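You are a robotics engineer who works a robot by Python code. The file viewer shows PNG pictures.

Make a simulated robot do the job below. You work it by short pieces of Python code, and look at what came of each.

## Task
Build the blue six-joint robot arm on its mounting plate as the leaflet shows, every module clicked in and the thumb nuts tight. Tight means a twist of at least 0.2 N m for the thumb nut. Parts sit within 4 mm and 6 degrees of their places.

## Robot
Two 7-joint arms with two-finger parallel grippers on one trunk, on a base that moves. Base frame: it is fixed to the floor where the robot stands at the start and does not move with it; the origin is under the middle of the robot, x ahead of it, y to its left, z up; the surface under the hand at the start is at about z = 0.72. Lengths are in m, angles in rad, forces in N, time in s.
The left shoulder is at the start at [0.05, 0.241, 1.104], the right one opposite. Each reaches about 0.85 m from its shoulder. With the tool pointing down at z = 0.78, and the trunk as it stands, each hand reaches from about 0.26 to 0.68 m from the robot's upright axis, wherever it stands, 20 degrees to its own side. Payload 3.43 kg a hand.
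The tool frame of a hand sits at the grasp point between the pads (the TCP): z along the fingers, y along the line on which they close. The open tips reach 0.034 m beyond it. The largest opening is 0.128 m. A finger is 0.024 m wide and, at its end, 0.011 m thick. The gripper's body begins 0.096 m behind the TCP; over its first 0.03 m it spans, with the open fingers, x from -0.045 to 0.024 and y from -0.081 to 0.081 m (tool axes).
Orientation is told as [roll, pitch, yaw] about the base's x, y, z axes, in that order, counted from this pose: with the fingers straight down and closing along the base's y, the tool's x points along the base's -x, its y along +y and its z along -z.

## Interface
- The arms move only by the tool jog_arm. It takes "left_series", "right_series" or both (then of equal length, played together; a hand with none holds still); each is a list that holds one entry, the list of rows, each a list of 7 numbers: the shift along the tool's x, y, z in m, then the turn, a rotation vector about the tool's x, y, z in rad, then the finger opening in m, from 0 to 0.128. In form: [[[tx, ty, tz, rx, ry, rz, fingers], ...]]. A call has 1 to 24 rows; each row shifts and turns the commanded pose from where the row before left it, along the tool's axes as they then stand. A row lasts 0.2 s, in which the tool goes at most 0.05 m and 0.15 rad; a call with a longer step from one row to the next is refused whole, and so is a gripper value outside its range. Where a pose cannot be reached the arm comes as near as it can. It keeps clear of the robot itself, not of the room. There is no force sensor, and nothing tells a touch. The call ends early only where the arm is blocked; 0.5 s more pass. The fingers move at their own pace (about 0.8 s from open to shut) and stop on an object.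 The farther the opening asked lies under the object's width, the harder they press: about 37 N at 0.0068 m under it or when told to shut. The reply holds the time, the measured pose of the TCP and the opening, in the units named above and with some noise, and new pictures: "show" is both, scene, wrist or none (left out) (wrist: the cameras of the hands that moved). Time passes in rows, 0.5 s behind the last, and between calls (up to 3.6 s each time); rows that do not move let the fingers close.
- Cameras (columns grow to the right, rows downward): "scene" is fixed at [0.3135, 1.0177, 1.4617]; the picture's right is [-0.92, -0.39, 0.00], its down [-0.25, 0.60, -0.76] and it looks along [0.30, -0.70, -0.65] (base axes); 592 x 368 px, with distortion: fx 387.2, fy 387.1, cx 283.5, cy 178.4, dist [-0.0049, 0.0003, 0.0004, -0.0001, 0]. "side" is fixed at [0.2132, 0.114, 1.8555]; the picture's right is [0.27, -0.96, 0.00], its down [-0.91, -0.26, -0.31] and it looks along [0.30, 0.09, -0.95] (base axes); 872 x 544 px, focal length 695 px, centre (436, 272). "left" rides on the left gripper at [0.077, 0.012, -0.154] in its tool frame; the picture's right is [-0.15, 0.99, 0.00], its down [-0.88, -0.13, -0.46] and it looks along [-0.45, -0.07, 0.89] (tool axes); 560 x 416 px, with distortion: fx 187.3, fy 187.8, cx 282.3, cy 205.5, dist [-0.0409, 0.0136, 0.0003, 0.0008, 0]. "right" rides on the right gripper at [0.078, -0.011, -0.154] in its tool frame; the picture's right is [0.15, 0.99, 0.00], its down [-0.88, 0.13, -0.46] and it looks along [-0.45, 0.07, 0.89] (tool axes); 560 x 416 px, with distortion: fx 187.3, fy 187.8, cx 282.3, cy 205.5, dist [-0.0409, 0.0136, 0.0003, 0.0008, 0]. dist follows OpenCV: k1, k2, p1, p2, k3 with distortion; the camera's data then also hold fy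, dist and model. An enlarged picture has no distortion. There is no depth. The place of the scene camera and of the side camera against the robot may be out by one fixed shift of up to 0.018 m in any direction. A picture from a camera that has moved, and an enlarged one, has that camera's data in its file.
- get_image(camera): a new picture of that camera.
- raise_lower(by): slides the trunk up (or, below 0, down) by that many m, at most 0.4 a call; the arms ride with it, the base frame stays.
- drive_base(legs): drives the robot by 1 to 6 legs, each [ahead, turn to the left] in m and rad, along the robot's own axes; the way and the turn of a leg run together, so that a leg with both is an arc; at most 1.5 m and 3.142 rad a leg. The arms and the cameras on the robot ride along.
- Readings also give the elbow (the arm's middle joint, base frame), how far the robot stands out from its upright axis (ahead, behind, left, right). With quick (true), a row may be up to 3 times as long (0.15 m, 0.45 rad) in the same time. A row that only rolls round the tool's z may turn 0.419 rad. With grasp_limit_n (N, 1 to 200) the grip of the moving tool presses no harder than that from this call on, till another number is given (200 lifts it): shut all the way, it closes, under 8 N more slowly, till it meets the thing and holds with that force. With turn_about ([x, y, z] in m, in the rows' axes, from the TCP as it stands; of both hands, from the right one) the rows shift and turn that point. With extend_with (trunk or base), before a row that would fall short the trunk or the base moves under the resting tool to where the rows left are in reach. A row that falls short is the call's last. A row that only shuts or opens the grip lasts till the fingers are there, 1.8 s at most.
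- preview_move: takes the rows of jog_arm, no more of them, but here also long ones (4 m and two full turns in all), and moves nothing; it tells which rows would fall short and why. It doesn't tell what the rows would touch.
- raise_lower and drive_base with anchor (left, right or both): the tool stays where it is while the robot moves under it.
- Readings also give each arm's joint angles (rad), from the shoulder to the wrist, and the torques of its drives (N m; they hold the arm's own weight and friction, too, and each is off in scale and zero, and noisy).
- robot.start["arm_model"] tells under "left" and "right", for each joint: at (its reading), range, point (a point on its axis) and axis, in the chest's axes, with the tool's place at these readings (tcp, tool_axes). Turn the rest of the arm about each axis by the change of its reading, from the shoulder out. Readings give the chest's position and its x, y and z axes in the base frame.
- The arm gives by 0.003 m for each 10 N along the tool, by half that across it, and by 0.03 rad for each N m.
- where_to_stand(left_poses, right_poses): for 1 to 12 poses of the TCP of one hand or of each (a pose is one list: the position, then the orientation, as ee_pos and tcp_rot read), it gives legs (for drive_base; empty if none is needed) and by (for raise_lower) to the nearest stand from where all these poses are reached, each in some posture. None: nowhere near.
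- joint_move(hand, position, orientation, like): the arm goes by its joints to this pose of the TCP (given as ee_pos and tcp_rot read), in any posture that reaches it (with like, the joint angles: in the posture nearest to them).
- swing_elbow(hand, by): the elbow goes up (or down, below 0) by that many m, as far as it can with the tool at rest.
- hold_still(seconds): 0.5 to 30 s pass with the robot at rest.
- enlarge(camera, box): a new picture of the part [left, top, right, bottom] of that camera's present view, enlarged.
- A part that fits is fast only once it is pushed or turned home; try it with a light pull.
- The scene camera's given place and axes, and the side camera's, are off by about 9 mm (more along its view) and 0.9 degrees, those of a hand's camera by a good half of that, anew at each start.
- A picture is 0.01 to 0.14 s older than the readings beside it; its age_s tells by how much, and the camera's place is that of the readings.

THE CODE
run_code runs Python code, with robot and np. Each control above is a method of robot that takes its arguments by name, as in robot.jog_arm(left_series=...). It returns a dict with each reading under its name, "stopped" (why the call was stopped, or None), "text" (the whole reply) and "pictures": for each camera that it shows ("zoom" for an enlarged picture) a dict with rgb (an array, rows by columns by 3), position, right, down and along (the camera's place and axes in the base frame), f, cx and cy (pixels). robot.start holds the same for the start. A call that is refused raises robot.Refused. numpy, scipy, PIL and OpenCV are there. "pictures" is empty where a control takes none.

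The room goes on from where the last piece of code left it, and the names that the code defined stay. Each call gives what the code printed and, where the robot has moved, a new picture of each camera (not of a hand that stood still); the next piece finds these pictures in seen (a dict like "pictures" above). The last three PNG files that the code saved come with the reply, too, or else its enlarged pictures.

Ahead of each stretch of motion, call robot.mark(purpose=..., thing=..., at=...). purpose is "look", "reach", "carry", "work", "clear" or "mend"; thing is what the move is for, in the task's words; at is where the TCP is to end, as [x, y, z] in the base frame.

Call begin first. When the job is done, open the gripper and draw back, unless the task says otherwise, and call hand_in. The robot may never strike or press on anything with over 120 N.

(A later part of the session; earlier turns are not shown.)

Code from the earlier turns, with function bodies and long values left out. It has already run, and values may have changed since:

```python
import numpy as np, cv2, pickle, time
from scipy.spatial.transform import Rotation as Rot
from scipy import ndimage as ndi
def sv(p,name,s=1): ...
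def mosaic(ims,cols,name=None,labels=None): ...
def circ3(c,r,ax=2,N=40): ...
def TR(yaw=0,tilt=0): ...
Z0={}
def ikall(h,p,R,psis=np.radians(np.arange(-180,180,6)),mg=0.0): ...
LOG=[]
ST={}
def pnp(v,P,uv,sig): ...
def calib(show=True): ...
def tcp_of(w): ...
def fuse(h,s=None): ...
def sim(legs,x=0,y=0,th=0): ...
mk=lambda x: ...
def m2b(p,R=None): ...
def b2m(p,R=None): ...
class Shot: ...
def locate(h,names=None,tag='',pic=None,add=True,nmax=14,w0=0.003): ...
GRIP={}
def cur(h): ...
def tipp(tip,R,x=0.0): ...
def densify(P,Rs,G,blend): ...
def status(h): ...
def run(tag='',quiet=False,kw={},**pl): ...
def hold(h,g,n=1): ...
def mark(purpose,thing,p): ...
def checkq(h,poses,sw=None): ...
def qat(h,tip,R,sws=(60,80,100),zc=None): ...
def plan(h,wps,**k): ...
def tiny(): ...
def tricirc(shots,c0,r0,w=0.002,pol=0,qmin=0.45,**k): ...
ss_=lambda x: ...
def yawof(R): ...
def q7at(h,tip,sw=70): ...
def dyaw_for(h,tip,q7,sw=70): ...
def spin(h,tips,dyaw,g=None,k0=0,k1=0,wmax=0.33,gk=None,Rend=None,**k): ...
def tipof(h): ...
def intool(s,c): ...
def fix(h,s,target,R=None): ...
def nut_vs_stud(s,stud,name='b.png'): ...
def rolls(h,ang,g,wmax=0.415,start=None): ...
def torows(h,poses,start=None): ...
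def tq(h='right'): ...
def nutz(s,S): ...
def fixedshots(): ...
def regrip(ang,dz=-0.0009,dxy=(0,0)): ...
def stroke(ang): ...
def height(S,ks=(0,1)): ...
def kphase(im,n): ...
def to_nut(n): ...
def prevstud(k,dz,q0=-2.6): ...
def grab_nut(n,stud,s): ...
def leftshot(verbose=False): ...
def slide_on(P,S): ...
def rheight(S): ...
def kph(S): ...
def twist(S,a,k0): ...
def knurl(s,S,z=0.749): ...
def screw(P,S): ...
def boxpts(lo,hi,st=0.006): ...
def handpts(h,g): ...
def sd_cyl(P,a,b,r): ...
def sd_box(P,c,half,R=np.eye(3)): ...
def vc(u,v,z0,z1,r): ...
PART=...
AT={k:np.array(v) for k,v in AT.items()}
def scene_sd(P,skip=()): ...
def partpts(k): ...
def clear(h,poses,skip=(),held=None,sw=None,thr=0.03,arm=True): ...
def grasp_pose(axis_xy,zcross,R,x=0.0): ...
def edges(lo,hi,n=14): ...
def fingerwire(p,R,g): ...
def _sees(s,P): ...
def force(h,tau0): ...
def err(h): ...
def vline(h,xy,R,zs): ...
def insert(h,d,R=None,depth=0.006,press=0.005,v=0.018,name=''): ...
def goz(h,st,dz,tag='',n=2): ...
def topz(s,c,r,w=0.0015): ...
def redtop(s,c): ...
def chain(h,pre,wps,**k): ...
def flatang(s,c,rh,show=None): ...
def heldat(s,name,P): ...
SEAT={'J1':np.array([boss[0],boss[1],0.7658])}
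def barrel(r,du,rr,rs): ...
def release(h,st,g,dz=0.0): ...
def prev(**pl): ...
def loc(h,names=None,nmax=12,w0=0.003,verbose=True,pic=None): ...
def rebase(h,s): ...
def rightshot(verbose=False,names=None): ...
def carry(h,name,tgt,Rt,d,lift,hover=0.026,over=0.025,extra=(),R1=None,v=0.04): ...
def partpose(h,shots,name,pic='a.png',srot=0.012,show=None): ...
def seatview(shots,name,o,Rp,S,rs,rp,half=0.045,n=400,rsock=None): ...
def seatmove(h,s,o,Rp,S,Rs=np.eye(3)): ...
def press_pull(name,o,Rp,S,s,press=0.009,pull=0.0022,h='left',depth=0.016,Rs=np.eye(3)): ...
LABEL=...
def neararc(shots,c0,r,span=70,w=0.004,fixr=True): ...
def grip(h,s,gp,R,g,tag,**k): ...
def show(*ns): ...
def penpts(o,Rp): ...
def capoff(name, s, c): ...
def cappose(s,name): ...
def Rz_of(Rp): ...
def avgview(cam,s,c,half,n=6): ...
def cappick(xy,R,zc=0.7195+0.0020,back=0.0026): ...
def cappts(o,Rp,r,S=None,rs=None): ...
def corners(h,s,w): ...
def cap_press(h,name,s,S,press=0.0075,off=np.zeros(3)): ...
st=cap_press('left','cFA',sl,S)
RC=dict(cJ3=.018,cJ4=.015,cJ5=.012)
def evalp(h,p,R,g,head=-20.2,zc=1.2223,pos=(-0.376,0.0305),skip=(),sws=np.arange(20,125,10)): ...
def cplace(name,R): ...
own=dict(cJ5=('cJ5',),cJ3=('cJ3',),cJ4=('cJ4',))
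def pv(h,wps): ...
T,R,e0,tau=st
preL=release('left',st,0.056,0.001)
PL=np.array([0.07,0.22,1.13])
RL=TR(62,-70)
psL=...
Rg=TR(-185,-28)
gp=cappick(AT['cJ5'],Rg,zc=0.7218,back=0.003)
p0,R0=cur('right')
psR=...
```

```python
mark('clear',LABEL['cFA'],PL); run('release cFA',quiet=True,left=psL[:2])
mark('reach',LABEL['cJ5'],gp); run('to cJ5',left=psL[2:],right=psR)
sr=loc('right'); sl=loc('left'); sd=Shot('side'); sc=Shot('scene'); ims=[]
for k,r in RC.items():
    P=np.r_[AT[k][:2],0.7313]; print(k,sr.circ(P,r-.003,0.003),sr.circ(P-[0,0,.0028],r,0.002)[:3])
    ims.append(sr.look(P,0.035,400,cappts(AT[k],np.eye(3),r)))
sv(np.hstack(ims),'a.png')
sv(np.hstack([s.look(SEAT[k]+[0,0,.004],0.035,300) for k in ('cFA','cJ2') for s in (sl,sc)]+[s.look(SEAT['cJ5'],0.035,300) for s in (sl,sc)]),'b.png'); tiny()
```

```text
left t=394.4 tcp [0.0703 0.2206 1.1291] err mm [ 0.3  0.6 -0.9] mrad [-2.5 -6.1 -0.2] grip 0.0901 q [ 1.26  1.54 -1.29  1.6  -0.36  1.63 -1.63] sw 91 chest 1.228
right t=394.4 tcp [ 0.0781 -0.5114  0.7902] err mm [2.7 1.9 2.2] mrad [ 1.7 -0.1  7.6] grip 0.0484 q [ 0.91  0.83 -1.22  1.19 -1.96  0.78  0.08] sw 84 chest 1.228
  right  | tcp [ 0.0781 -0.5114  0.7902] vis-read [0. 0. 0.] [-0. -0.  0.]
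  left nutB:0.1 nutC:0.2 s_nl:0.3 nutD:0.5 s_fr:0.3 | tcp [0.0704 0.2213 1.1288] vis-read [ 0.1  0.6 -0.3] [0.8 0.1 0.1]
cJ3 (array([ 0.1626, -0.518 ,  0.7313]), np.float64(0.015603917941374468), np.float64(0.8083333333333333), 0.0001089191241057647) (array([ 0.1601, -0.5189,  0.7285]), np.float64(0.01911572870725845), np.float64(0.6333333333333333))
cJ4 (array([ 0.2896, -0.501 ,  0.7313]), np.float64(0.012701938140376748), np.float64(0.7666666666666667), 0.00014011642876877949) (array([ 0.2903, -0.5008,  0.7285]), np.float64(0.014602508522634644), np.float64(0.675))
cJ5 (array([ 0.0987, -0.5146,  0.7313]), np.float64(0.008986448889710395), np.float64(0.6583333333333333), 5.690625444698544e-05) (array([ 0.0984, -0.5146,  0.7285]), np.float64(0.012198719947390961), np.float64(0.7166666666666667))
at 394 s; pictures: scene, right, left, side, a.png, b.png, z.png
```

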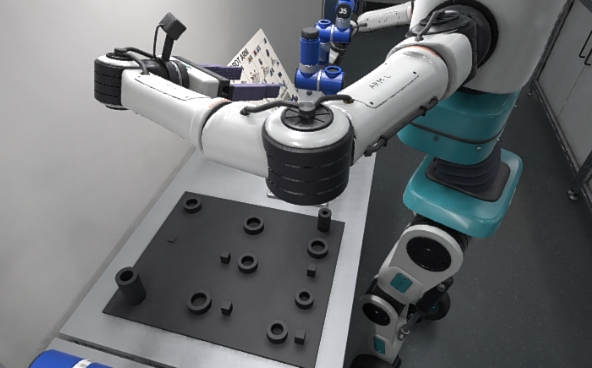

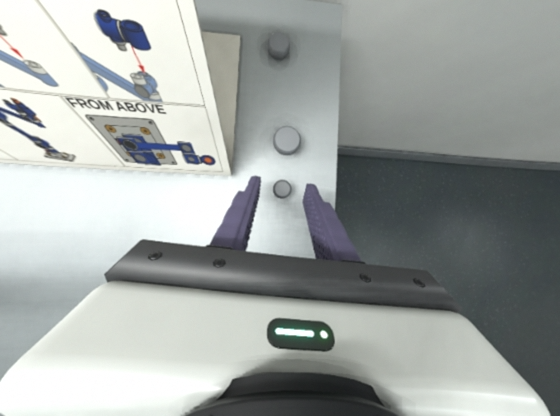

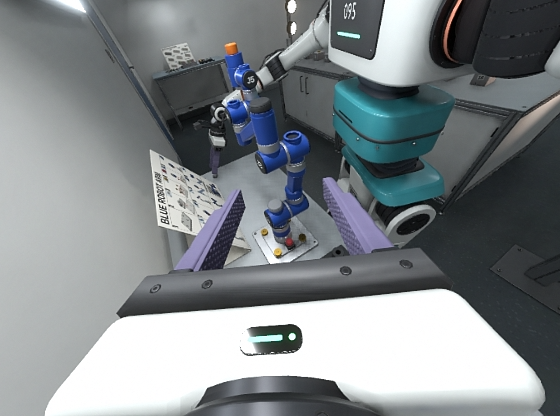

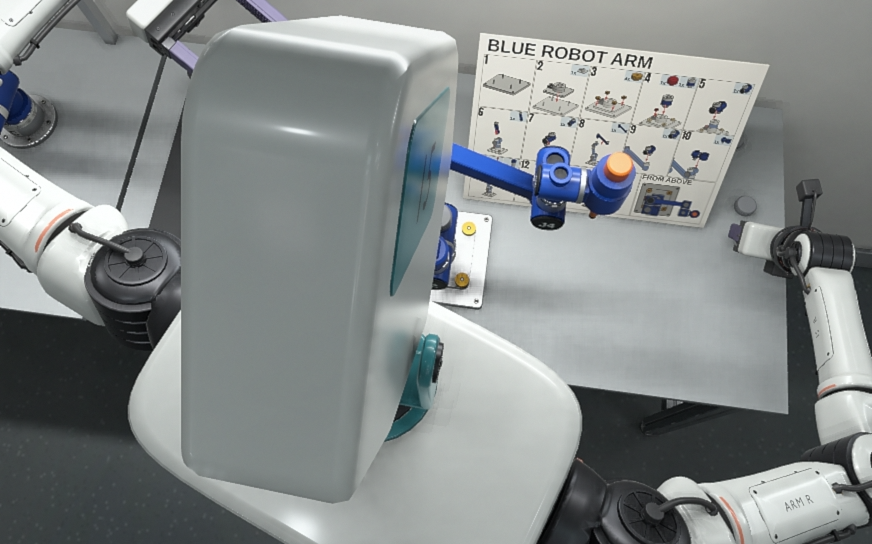

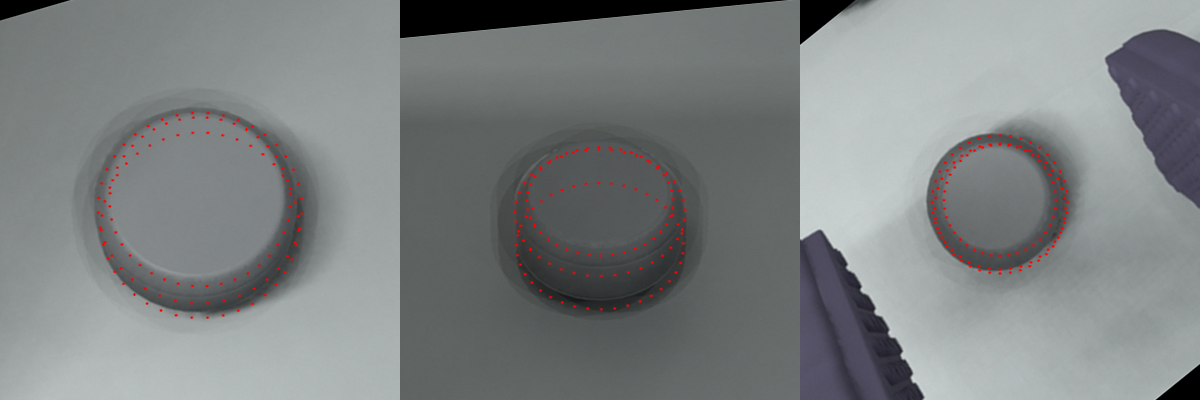

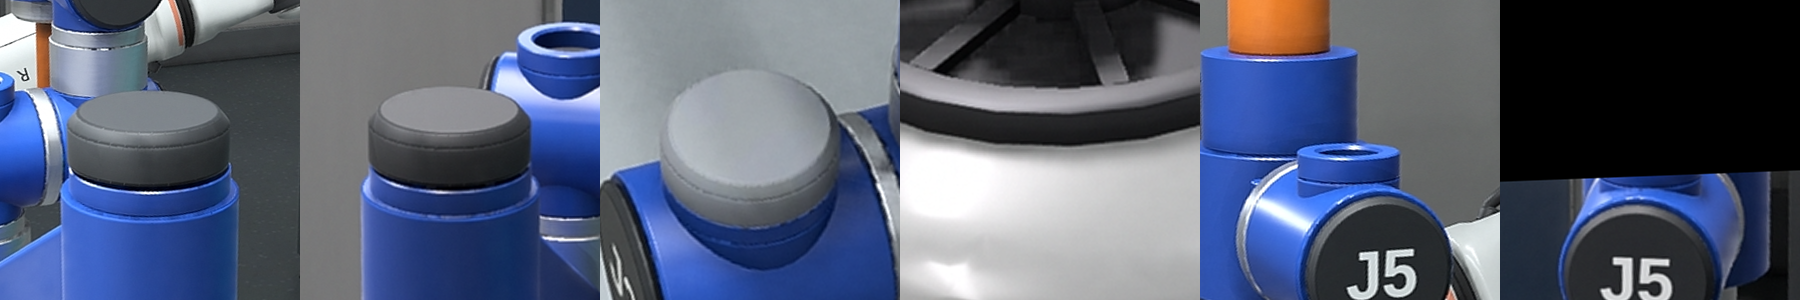

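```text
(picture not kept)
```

```python
S=SEAT['cFA']
def edgeview(s,S,r,half=0.015,n=3):
    d=s.position-S; d[2]=0; d/=np.linalg.norm(d); return avgview(s.cam,s,S+d*r+[0,0,0.002],half,n)
sv(np.hstack([sc.look(S+[0,0,.004],0.03,600),edgeview(sc,S,.0189),edgeview(sl,S,.0189)]),'a.png')
sv(np.hstack([edgeview(sl,SEAT['cJ2'],.0209),edgeview(sl,SEAT['pen'],.013),sl.look(S+[0,0,.004],0.03,600)]),'b.png'); tiny()
```

```text
at 394 s; pictures: a.png, b.png, z.png
```

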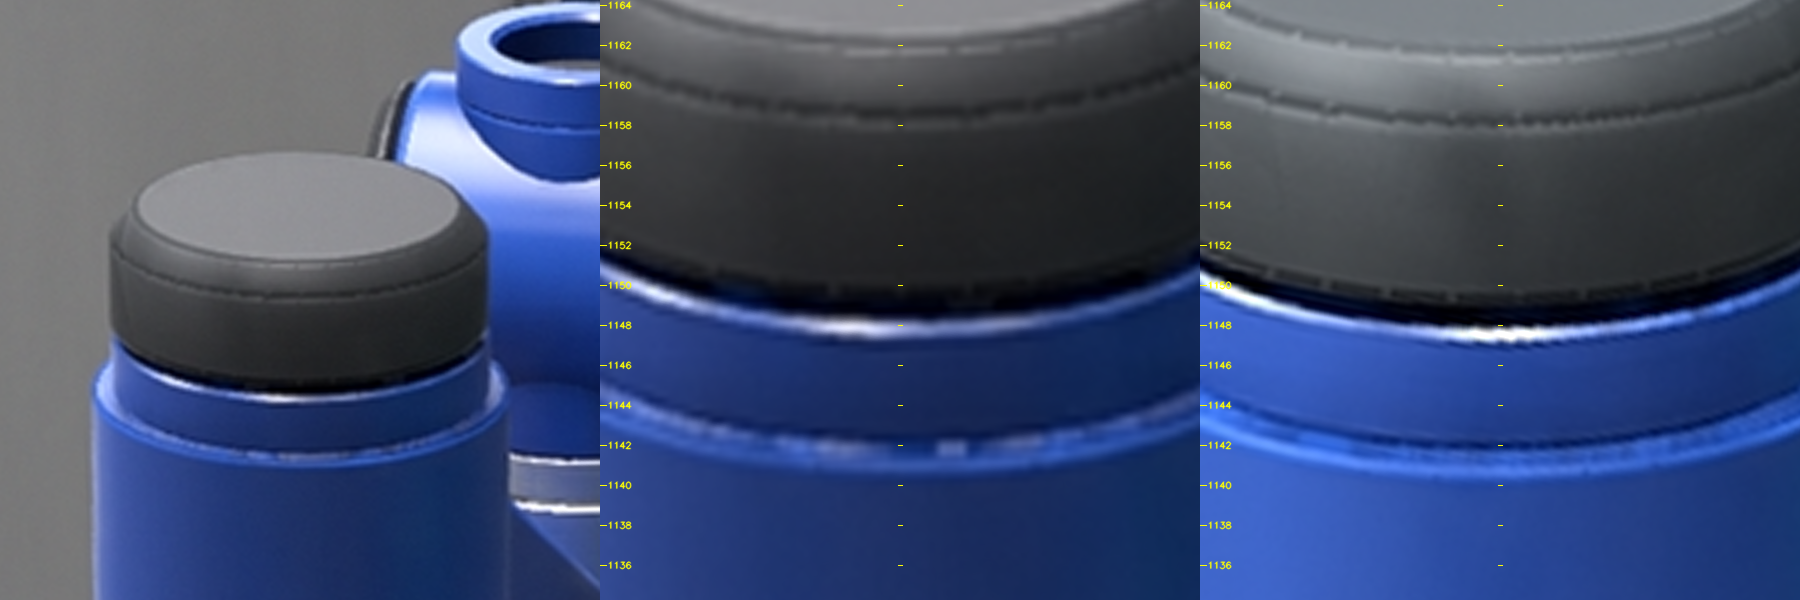

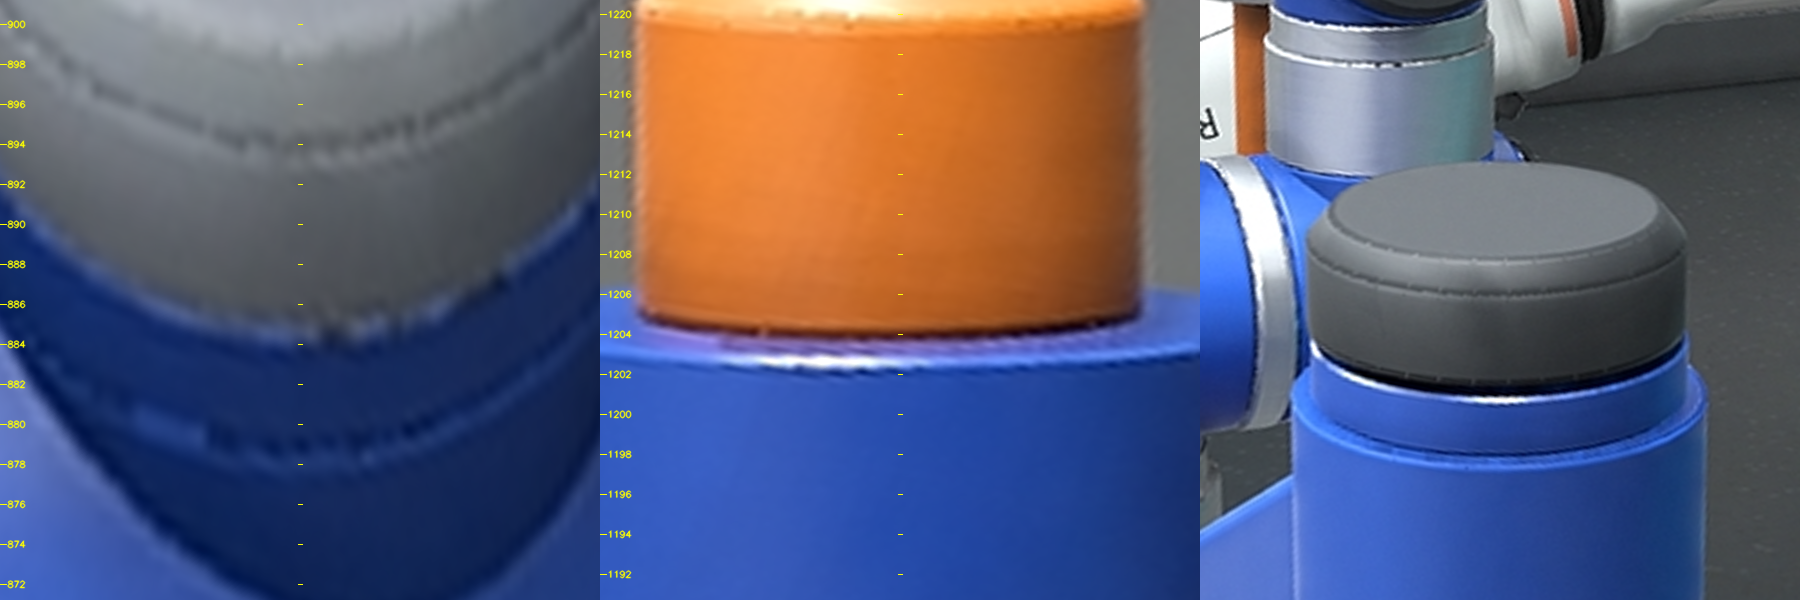

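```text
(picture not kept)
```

```python
print(PART['btn'],AT['btn'])
J=[('btn',AT['btn'],PART['btn'][0][2]),('J1',SEAT['J1'],.026),('J2',SEAT['J2'],.026),('UA',SEAT['UA'],.024),('J3',SEAT['J3'],.022),('FA',SEAT['FA'],.021),('J4',SEAT['J4'],.018),('J5',SEAT['J5'],.017),('tool',SEAT['tool'],.02)]
ims=[];lb=[]
for n,S_,r in J:
    ims.append(sl.look(S_+[0,0,.002],max(0.022,r*1.35),360)); lb.append(n)
mosaic(ims,5,'a.png',lb); tiny()
```

```text
[((0, 0, 0), (0, 0, 0.0115), 0.011)] [0.0009 0.0448 0.7558]
at 394 s; pictures: a.png, z.png
```

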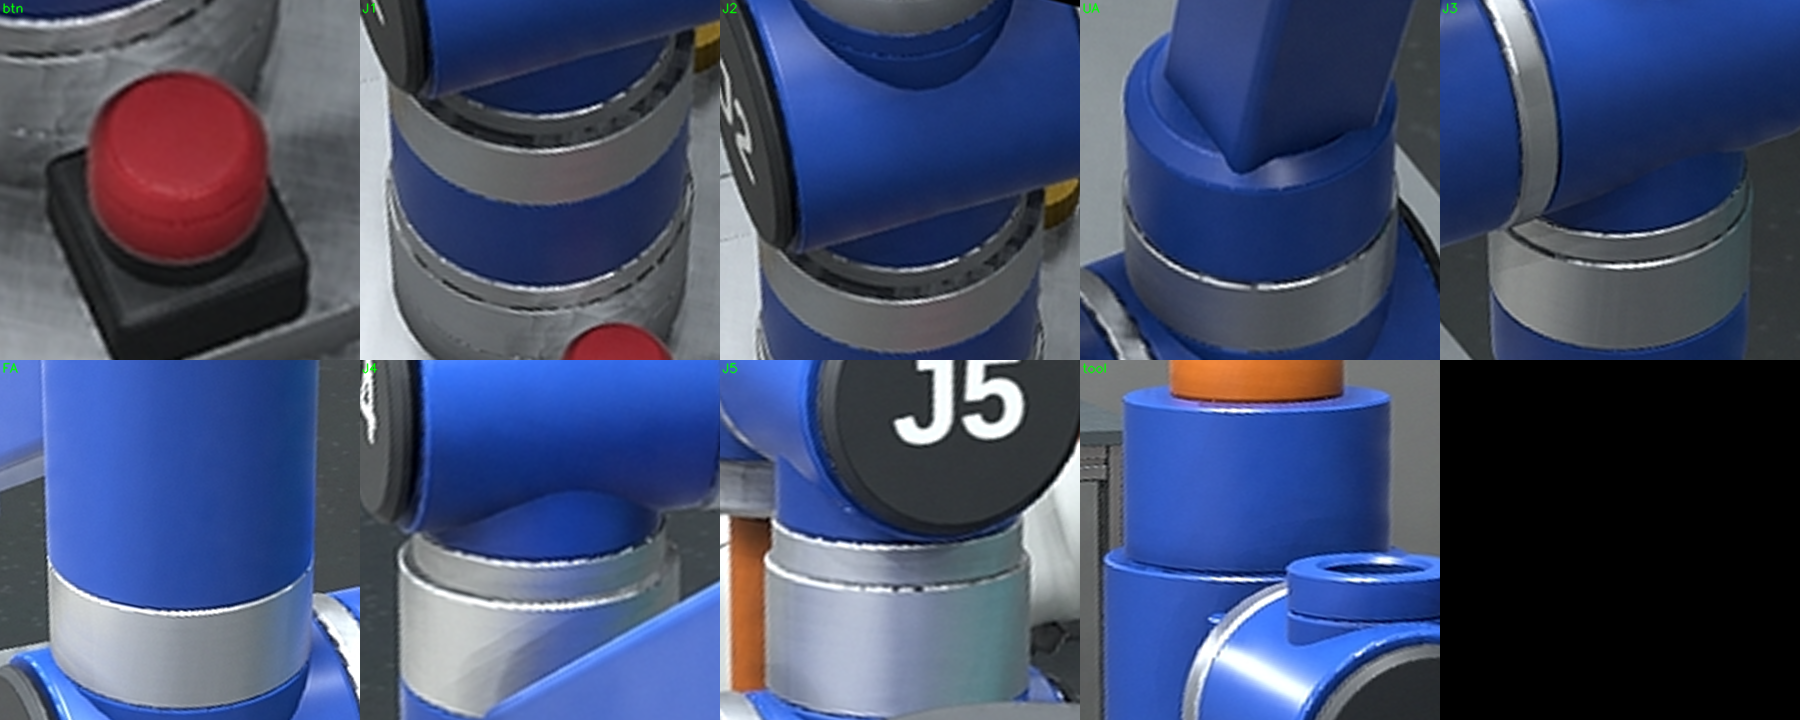

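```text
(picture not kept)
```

```python
T,R,e0_,tau_=st; h='left'
Tg=T+[0,0,0.0016]
mark('mend',LABEL['cFA'],Tg)
ps=plan(h,[([0.035,0.15,1.2],TR(76,-50),0.07),(Tg-0.04*R[:,2]+[0,0.004,0.002],R,0.056),(Tg-0.012*R[:,2],R,0.056),(Tg,R,0.056)],blend=[0.05,0.02,0.003],v=0.04)
prev(left=ps); clear(h,ps,skip=('cFA',),sw=80)
run('back to cFA',left=ps)
sl2=loc('left'); sc=Shot('scene'); S=SEAT['cFA']
tp=corners('left',sl2,0.056); print('corner z',[round(t[:,2].min(),4) for t in tp],'tcp',sl2.tcp()[0])
o,Rp=cappose(sl2,'cFA'); print('cap as held before would be at',o-S); print(sl2.circ(S+[0,0,.0131],.01595,0.0015))
sv(np.hstack([sl2.look(S+[0,0,.012],0.045,500,tp),sc.look(S+[0,0,.004],0.03,600)[:500]]),'a.png'); tiny()
```

```text
clear left: finger-FA 7.2@8
left t=396.6 tcp [-0.0076  0.0341  1.187 ] err mm [-2.  -0.2 -0.3] mrad [ 4.  -7.1 -2.2] grip 0.0561 q [ 1.78  1.04 -1.13  2.24 -1.13  1.45  0.09] sw 78 chest 1.227
  left J5s:0.6 J4s:0.9 nutA:0.2 s_fl:0.2 s_nr:0.4 s_fr:0.5 | tcp [-0.0075  0.0343  1.1873] vis-read [0.1 0.2 0.3] [-0.5  0.2  1.1]
corner z [np.float64(1.1514), np.float64(1.1522)] tcp [-0.0075  0.0343  1.1873]
cap as held before would be at [-0.0002 -0.0007  0.0022]
(array([-0.007 ,  0.0253,  1.1604]), np.float64(0.015962628479539852), np.float64(1.0), 2.1427607350122333e-05)
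at 397 s; pictures: scene, left, side, a.png, z.png
```

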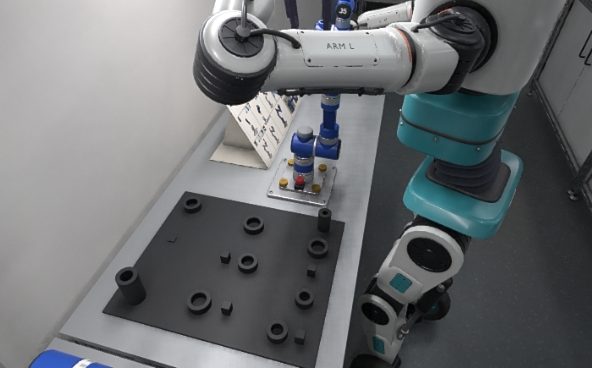

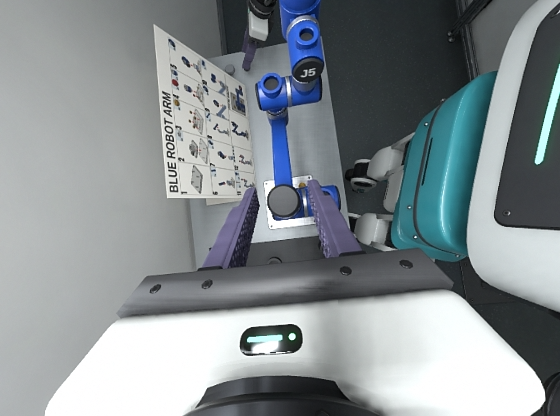

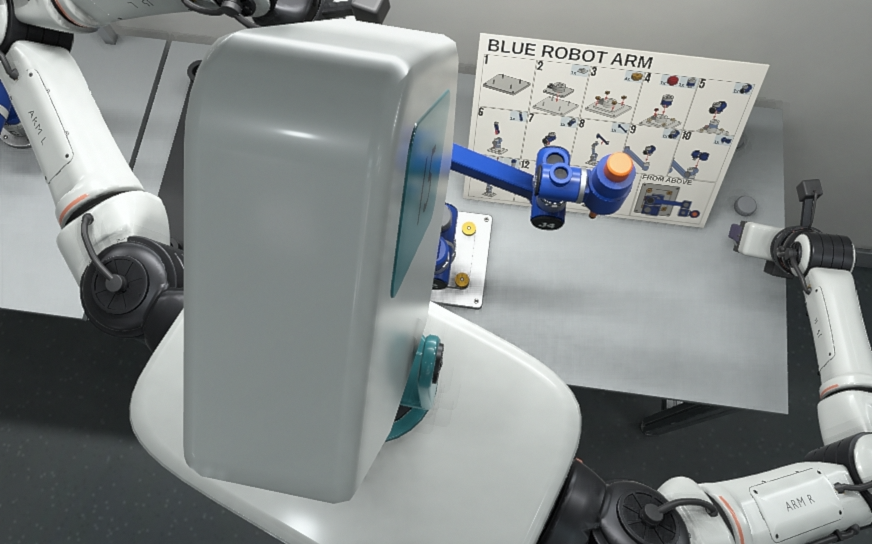

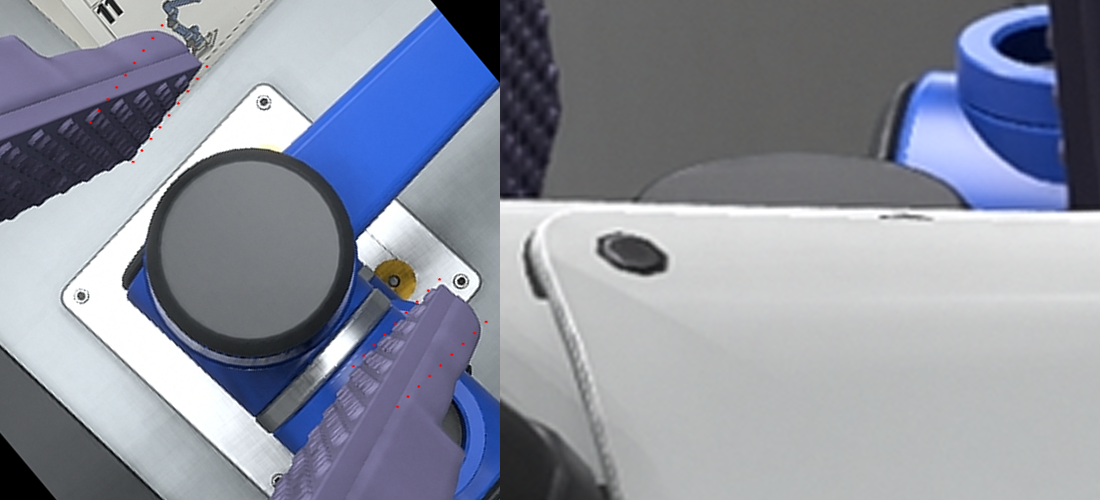

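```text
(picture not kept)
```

```python
pc,R=cur(h); Tg=pc+[0,0,-0.0005]; Tf=Tg-[0,0,0.0013]
run('grip cFA',quiet=True,left=[(*m2b(Tg,R),0.056),(*m2b(Tg,R),0.026)])
e0=err(h); tau=np.array(ST[h+'_joint torques']); st=(Tf,R,e0,tau); print(np.round(e0*1e3,1),ST['left_grip_width'])
run('lift and press cFA',left=vline(h,Tf,R,Tf[2]+np.array([0.005,0.0085,0.0085,0.005,0.001,-0.003,-0.008])))
print('err change',np.round((err(h)-e0)*1e3,1),'force',np.round(force(h,tau),1),'hand from seat %.1f'%(((err(h)-e0)[2]-0.008)*1e3))
def toprow(s=None):
    ims=[]
    for i in range(3): s=Shot('scene'); ims.append(s.look(SEAT['cFA']+[0,0,.004],0.03,600).astype(float))
    im=np.mean(ims,0); g=np.abs(np.diff(ndi.gaussian_filter(im[120:200,270:330].mean((1,2)),1.2))); return 120.5+g.argmax(),im.astype(np.uint8)
y,im=toprow(); print('top edge row',y); sv(im,'a.png'); tiny()
```

```text
[-1.7 -0.1 -0. ] 0.0366
left t=399.4 tcp [-0.0076  0.0341  1.1856] err mm [-2.1 -0.1  8.1] mrad [-8.8 -8.6  0. ] grip 0.0366 q [ 1.76  1.06 -1.12  2.24 -1.14  1.44  0.08] sw 77 chest 1.227
err change [-0.4 -0.   8.1] force [  0.7   0.3 -15. ] hand from seat 0.1
top edge row 164.5
at 399 s; pictures: scene, left, side, a.png, z.png
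```

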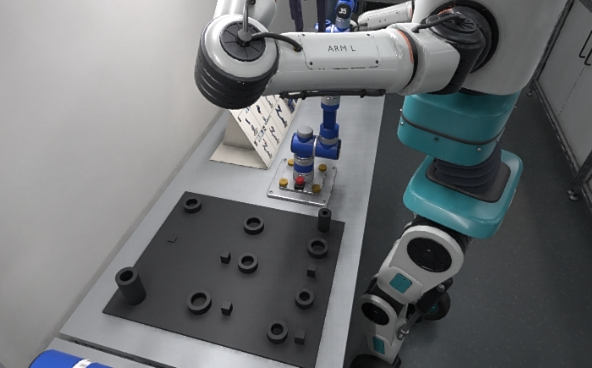

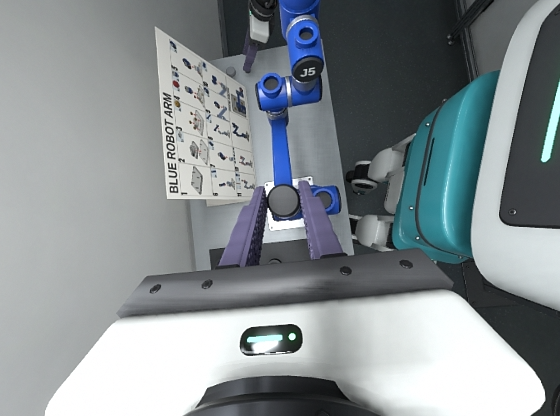

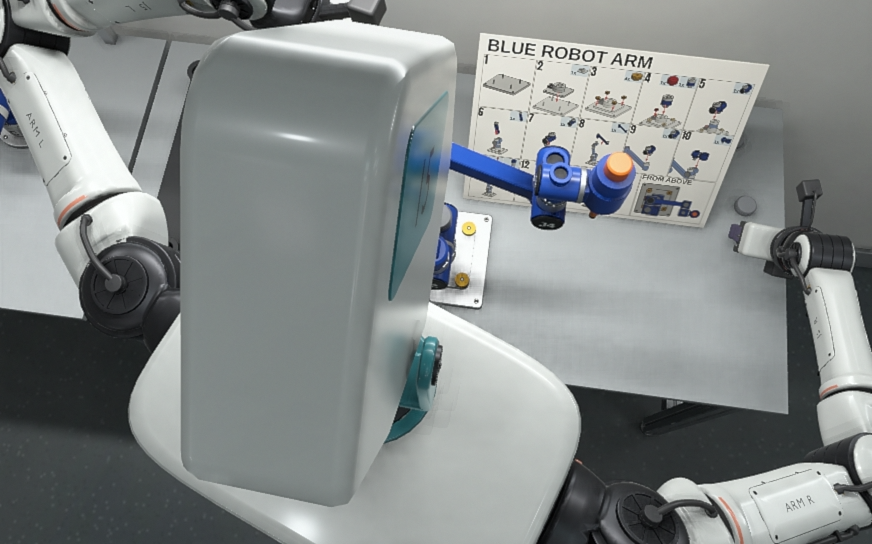

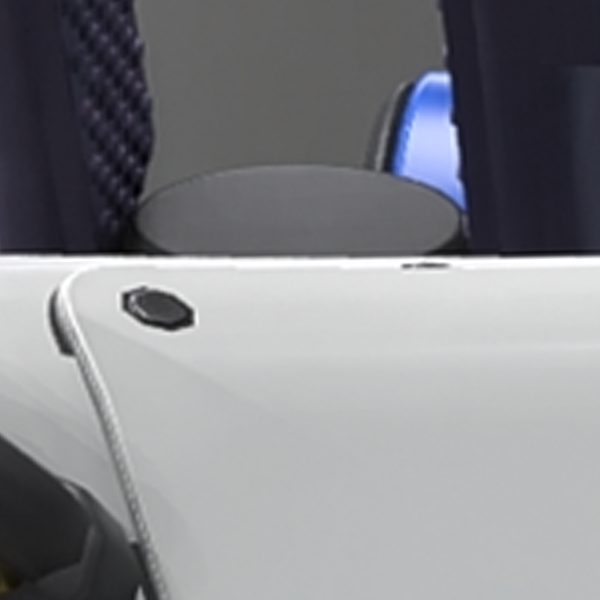

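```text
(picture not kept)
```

```python
mark('work',LABEL['cFA'],Tf+[0,0,0.0026])
goz(h,st,0.0026,'pull',3); status(h); y,im=toprow(); print('top edge row',y)
if y>160:
    mark('clear',LABEL['cFA'],Tf)
    run('release cFA',left=release(h,st,0.056,0.0010)); y,im2=toprow(); print('after release',y); im=np.hstack([im,im2])
sv(im,'a.png'); tiny()
```

```text
pull dz 2.6: tcp at 0.8 mm from seat, err change mm [ 0.7  0.2 -1.8] force [ 0.6 -1.9 -0.1] grip 0.0366
left t=400.4 tcp [-0.0065  0.0343  1.1863] err mm [-1.   0.1 -1.8] mrad [-1.1 -7.  -2.7] grip 0.0366 q [ 1.76  1.04 -1.12  2.24 -1.14  1.45  0.08] sw 77 chest 1.226
top edge row 146.5
at 400 s; pictures: scene, side, a.png, z.png
```

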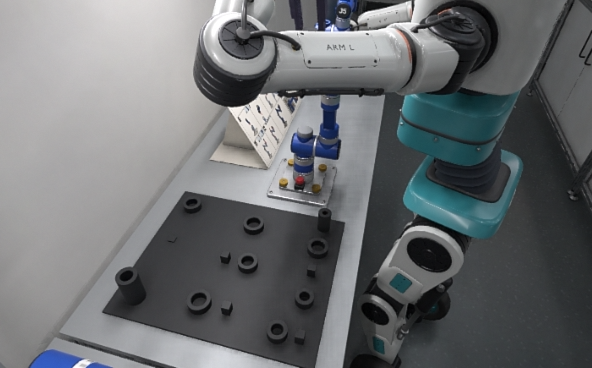

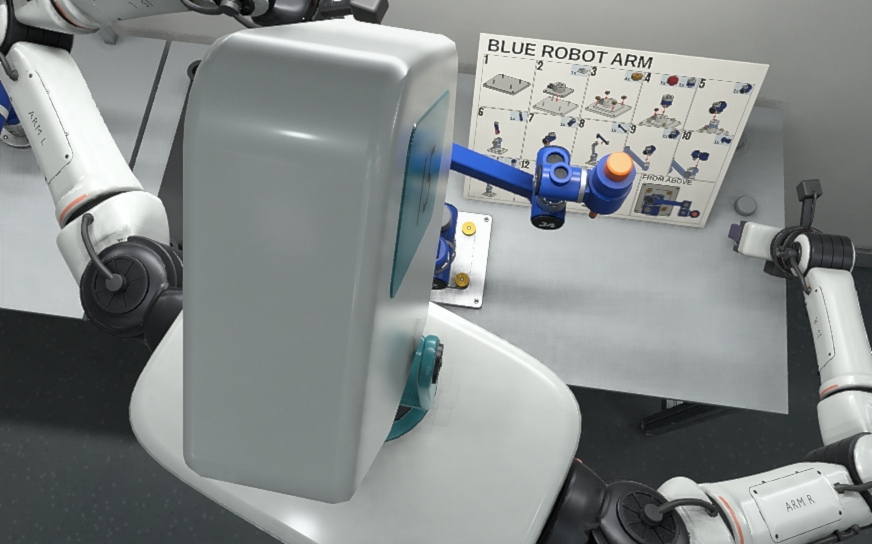

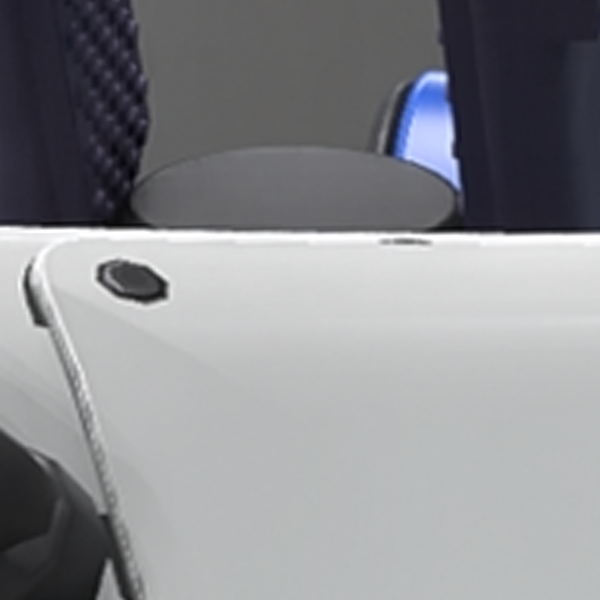

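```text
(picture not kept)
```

```python
r=robot.get_image(camera='scene'); print([k for k in r if k!='pictures'])
for tag,s in LOG:
    if 'btn' in tag.lower() or 'button' in tag.lower() or 100<s['time']<0: pass
idx=[i for i,(t,s) in enumerate(LOG) if 'btn' in t.lower() or 'button' in t.lower()]
for i in range(min(idx)-1,max(idx)+8):
    t,s=LOG[i]; print('%-22s t=%.1f'%(t,s['time']),np.round(b2m(fuse('left',s)[0]),4),s['left_grip_width'],np.round(b2m(fuse('right',s)[0]),4),s['right_grip_width'])
```

```text
['stopped', 'text', 'taken']
twist                  t=219.9 [0.2253 0.2214 0.9774] 0.0418 [ 0.0462 -0.0469  0.7709] 0.0228
to button              t=223.9 [0.2486 0.0476 0.7797] 0.036 [-0.1818 -0.3903  1.0542] 0.1281
grip btn               t=225.7 [0.2535 0.0375 0.7524] 0.0208 [-0.1816 -0.3902  1.0541] 0.1281
carry btn              t=227.9 [0.0029 0.0629 0.8082] 0.0208 [-0.1817 -0.3901  1.0542] 0.1281
press btn              t=229.2 [0.0034 0.062  0.789 ] 0.0208 [-0.1831 -0.3898  1.0547] 0.1281
press more             t=229.8 [0.0037 0.0624 0.7884] 0.0208 [-0.1836 -0.3896  1.0549] 0.1281
pull                   t=230.9 [0.0055 0.0606 0.7927] 0.0208 [-0.1816 -0.3909  1.0549] 0.1281
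repress                t=232.8 [0.0047 0.0611 0.7883] 0.0208 [-0.1827 -0.3904  1.0548] 0.1281
unload                 t=233.7 [0.0039 0.0607 0.7889] 0.0208 [-0.1826 -0.3907  1.054 ] 0.1281
pull                   t=234.2 [0.0044 0.0607 0.7892] 0.0208 [-0.1824 -0.3907  1.0541] 0.1281
release btn            t=235.1 [0.0044 0.0606 0.7896] 0.0316 [-0.1824 -0.3904  1.054 ] 0.1281
to J1                  t=237.3 [0.081  0.2061 0.8346] 0.0799 [-0.1824 -0.3906  1.0546] 0.1281
grip J1                t=239.2 [0.0801 0.2045 0.7852] 0.0566 [-0.1823 -0.3906  1.0546] 0.1281
carry J1               t=241.6 [-0.0001  0.0013  0.8397] 0.0566 [-0.1821 -0.3903  1.0547] 0.1281
press J1               t=243.7 [ 0.0014 -0.0007  0.8116] 0.0566 [-0.1814 -0.3901  1.0551] 0.1281
pull                   t=244.4 [ 0.0006 -0.0004  0.8121] 0.0566 [-0.1817 -0.3909  1.0546] 0.1281
release J1             t=245.3 [ 0.0011 -0.001   0.8137] 0.0803 [-0.1821 -0.3905  1.0546] 0.1281
to J2                  t=248.7 [0.1147 0.4432 0.8613] 0.0803 [-0.1816 -0.3907  1.0546] 0.1281
at 400 s; pictures: none, as the robot has not moved
```

```python
mark('mend',LABEL['cFA'],Tf+[0,0,0.016])
run('lift cFA',left=vline(h,Tf,R,Tf[2]+np.array([0.008,0.014,0.017])))
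sl2=loc('left'); o,Rp=cappose(sl2,'cFA')
c=sl2.circ(o+[0,0,.0118-0.0009],.01595,0.0015); print('model',o-S,'seen top',c)
z=c[0][2]; cam=sl2.position; k=0.01595/c[1]; top=cam+(c[0]-cam)*k; print('top by size',top)
c2=sl2.circ(top-[0,0,.0028],.01895,0.001); print(c2)
sc=Shot('scene'); sv(np.hstack([sl2.look(S+[0,0,.012],0.035,600,[circ3(S,.0189),circ3(top,.01595)]),sc.look(S+[0,0,.015],0.03,600,[circ3(S,.0189),circ3(top,.01595)])]),'a.png'); tiny()
```

```text
left t=401.3 tcp [-0.0067  0.0348  1.2019] err mm [-1.1  0.6 -0.6] mrad [ 1.5 -5.7 -3.1] grip 0.0366 q [ 1.79  1.03 -1.1   2.2  -1.11  1.49  0.09] sw 76 chest 1.226
  left J5s:0.5 J4s:0.7 s_fl:0.2 s_nr:0.1 s_fr:0.5 | tcp [-0.007   0.0354  1.2022] vis-read [-0.3  0.6  0.3] [0.4 0.9 0.4]
model [0.0002 0.0004 0.0172] seen top (array([-0.0065,  0.0262,  1.1754]), np.float64(0.016024165965401457), np.float64(1.0), 2.6019600609689336e-05)
top by size [-0.0066  0.0263  1.1763]
(array([-0.0067,  0.0263,  1.1735]), np.float64(0.0190024692863404), np.float64(0.7), 6.0284968693340685e-05)
at 401 s; pictures: scene, left, side, a.png, z.png
```

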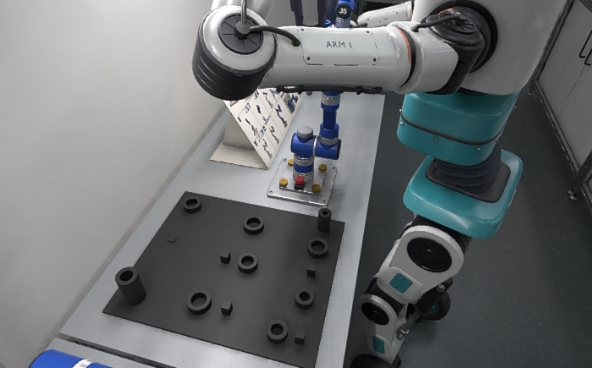

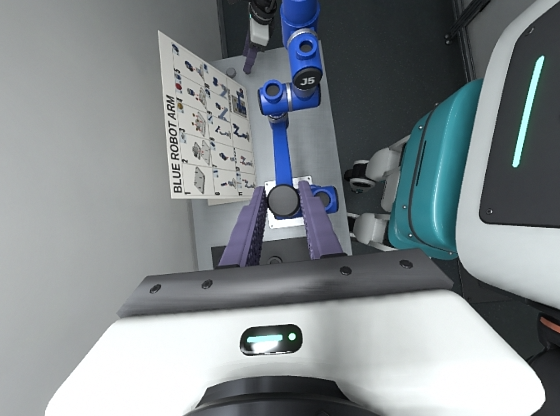

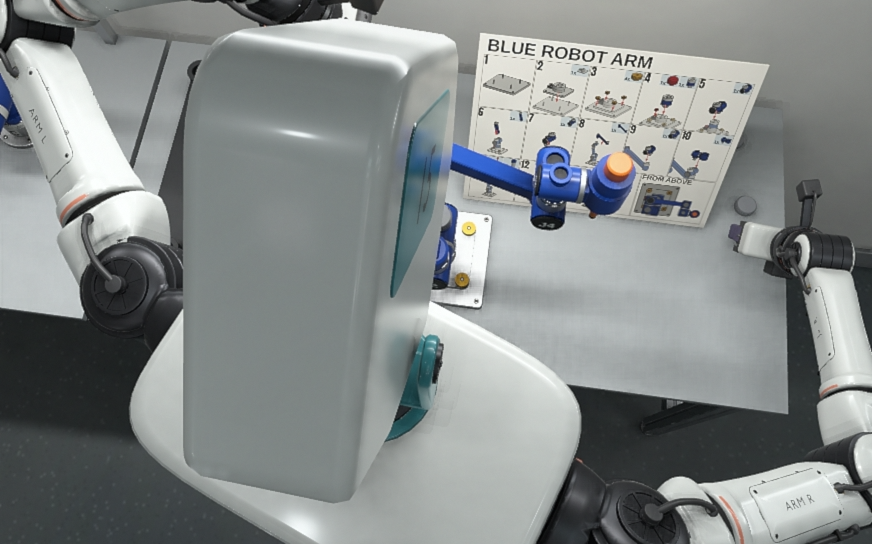

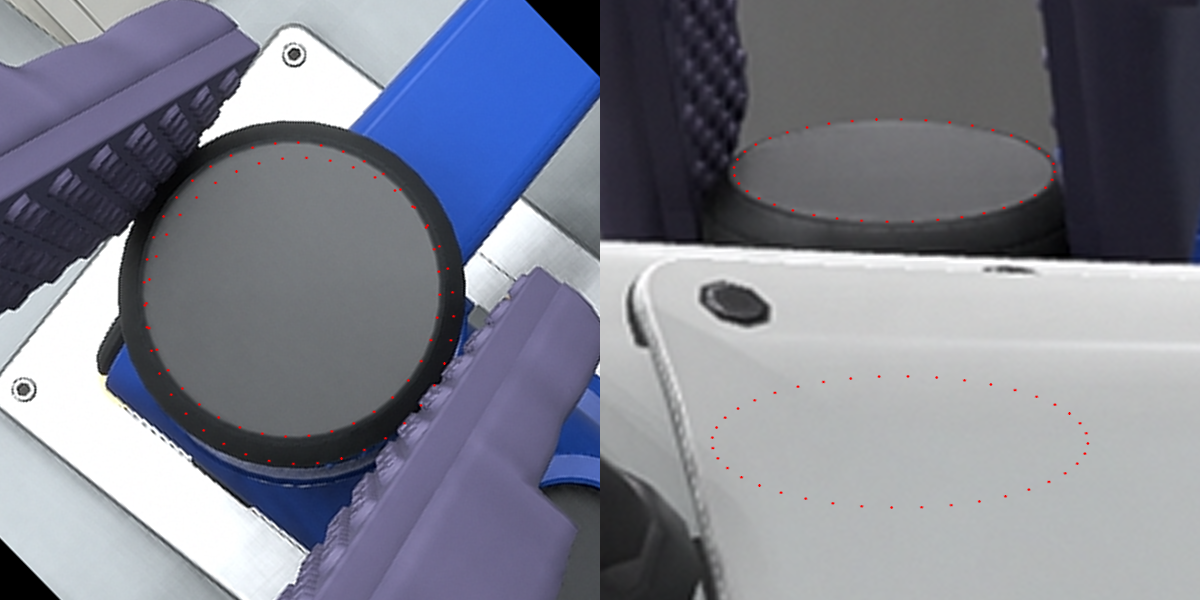

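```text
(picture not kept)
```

```python
Tf=Tf+[0.0004,-0.0001,0]; st=(Tf,R,e0,tau)
mark('work',LABEL['cFA'],Tf)
run('press cFA',left=vline(h,Tf,R,Tf[2]+np.array([0.012,0.007,0.0035,0.0,-0.004,-0.008,-0.011])))
print('err change',np.round((err(h)-e0)*1e3,1),'force',np.round(force(h,tau),1),'hand from seat %.1f'%(((err(h)-e0)[2]-0.011)*1e3))
y,im=toprow(); print('pressed',y)
goz(h,st,0.0020,'pull',3); status(h); y,im2=toprow(); print('pulled',y); y,im3=toprow(); print('pulled later',y)
sv(np.hstack([im,im2,im3]),'a.png'); tiny()
```

```text
left t=402.9 tcp [-0.0072  0.0349  1.1855] err mm [-2.   0.7 11. ] mrad [-15.8  -8.   -1.3] grip 0.0366 q [ 1.74  1.06 -1.11  2.24 -1.14  1.44  0.08] sw 77 chest 1.226
err change [-0.3  0.8 11.1] force [  0.2   2.9 -19.5] hand from seat 0.1
pressed 165.5
   pull dz 2.0: tcp at 0.6 mm from seat, err change mm [ 0.2 -0.  -1.4] force [ 1.4 -1.5  2.6] grip 0.0366
left t=403.7 tcp [-0.0066  0.034   1.186 ] err mm [-1.5 -0.1 -1.5] mrad [-1.4 -4.  -5.9] grip 0.0366 q [ 1.77  1.05 -1.13  2.24 -1.14  1.44  0.08] sw 78 chest 1.228
pulled 164.5
pulled later 164.5
at 404 s; pictures: scene, left, side, a.png, z.png
```

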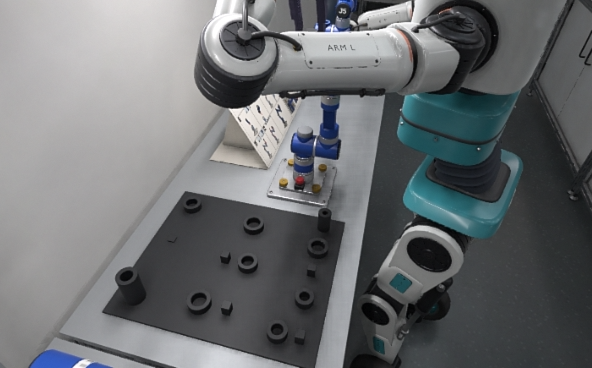

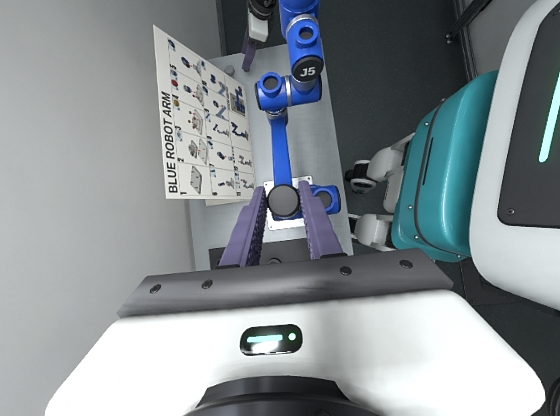

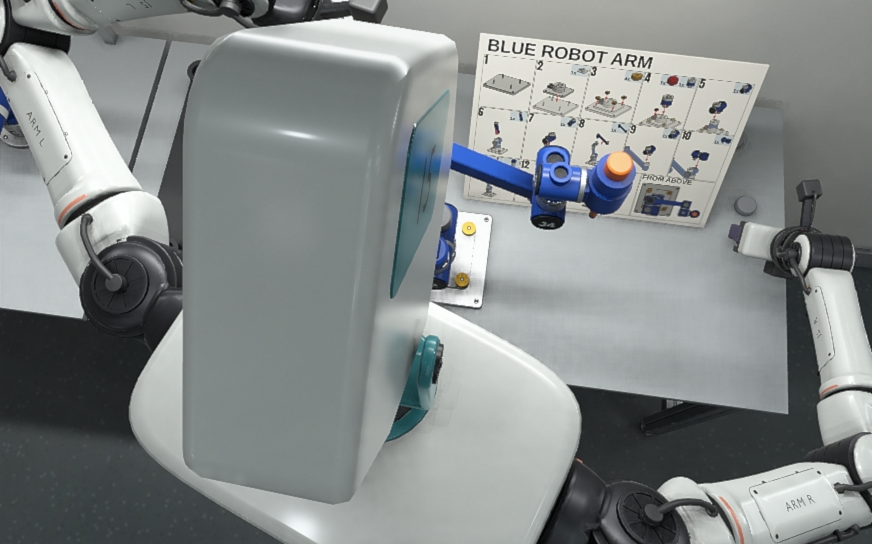

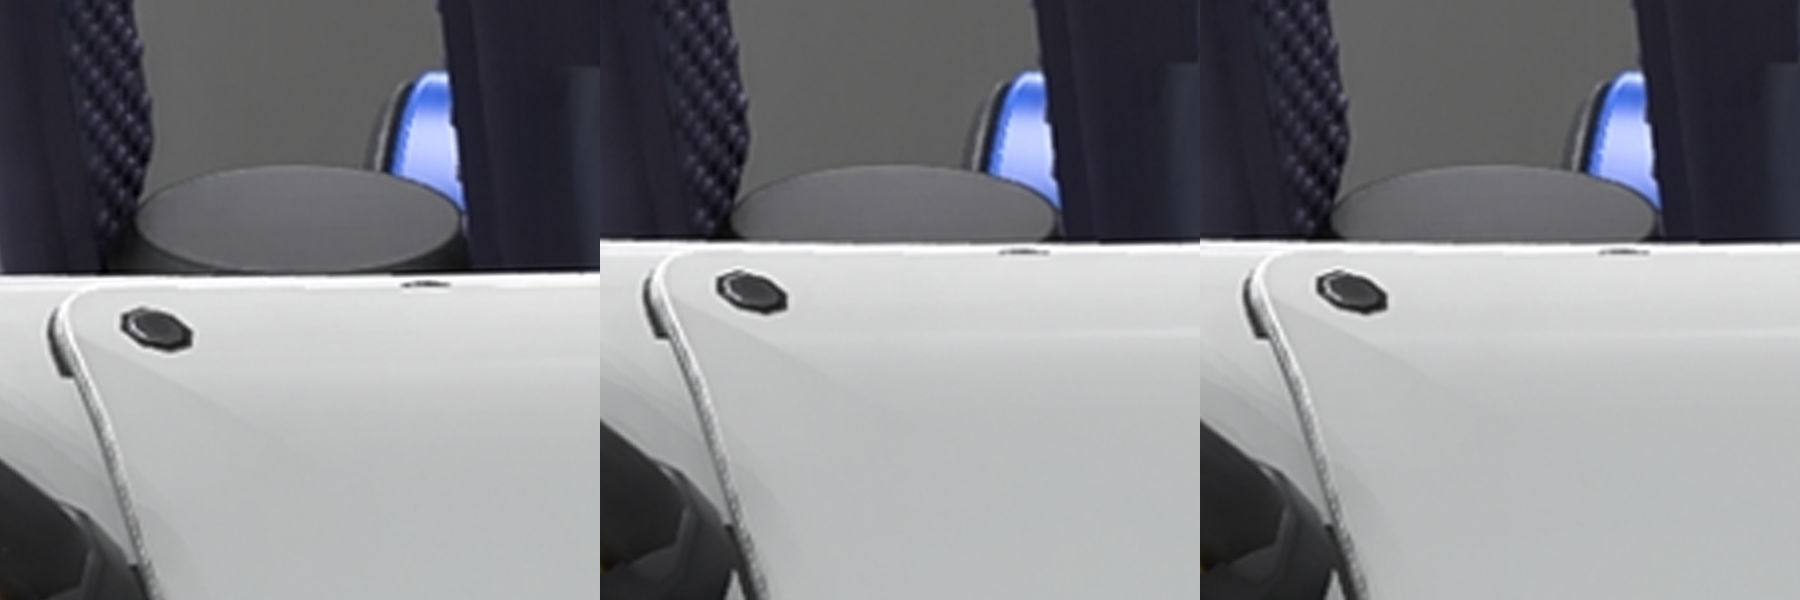

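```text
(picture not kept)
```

```python
mark('clear',LABEL['cFA'],Tf)
run('release cFA',left=release(h,st,0.056,0.0))
y,im=toprow(); print('after release',y); sv(im,'a.png'); tiny()
```

```text
left t=404.8 tcp [-0.0057  0.0336  1.1849] err mm [-0.5 -0.6 -0.6] mrad [-0.9 -4.5 -4.6] grip 0.0563 q [ 1.76  1.05 -1.13  2.24 -1.14  1.44  0.08] sw 78 chest 1.228
after release 164.5
at 405 s; pictures: scene, left, side, a.png, z.png
```

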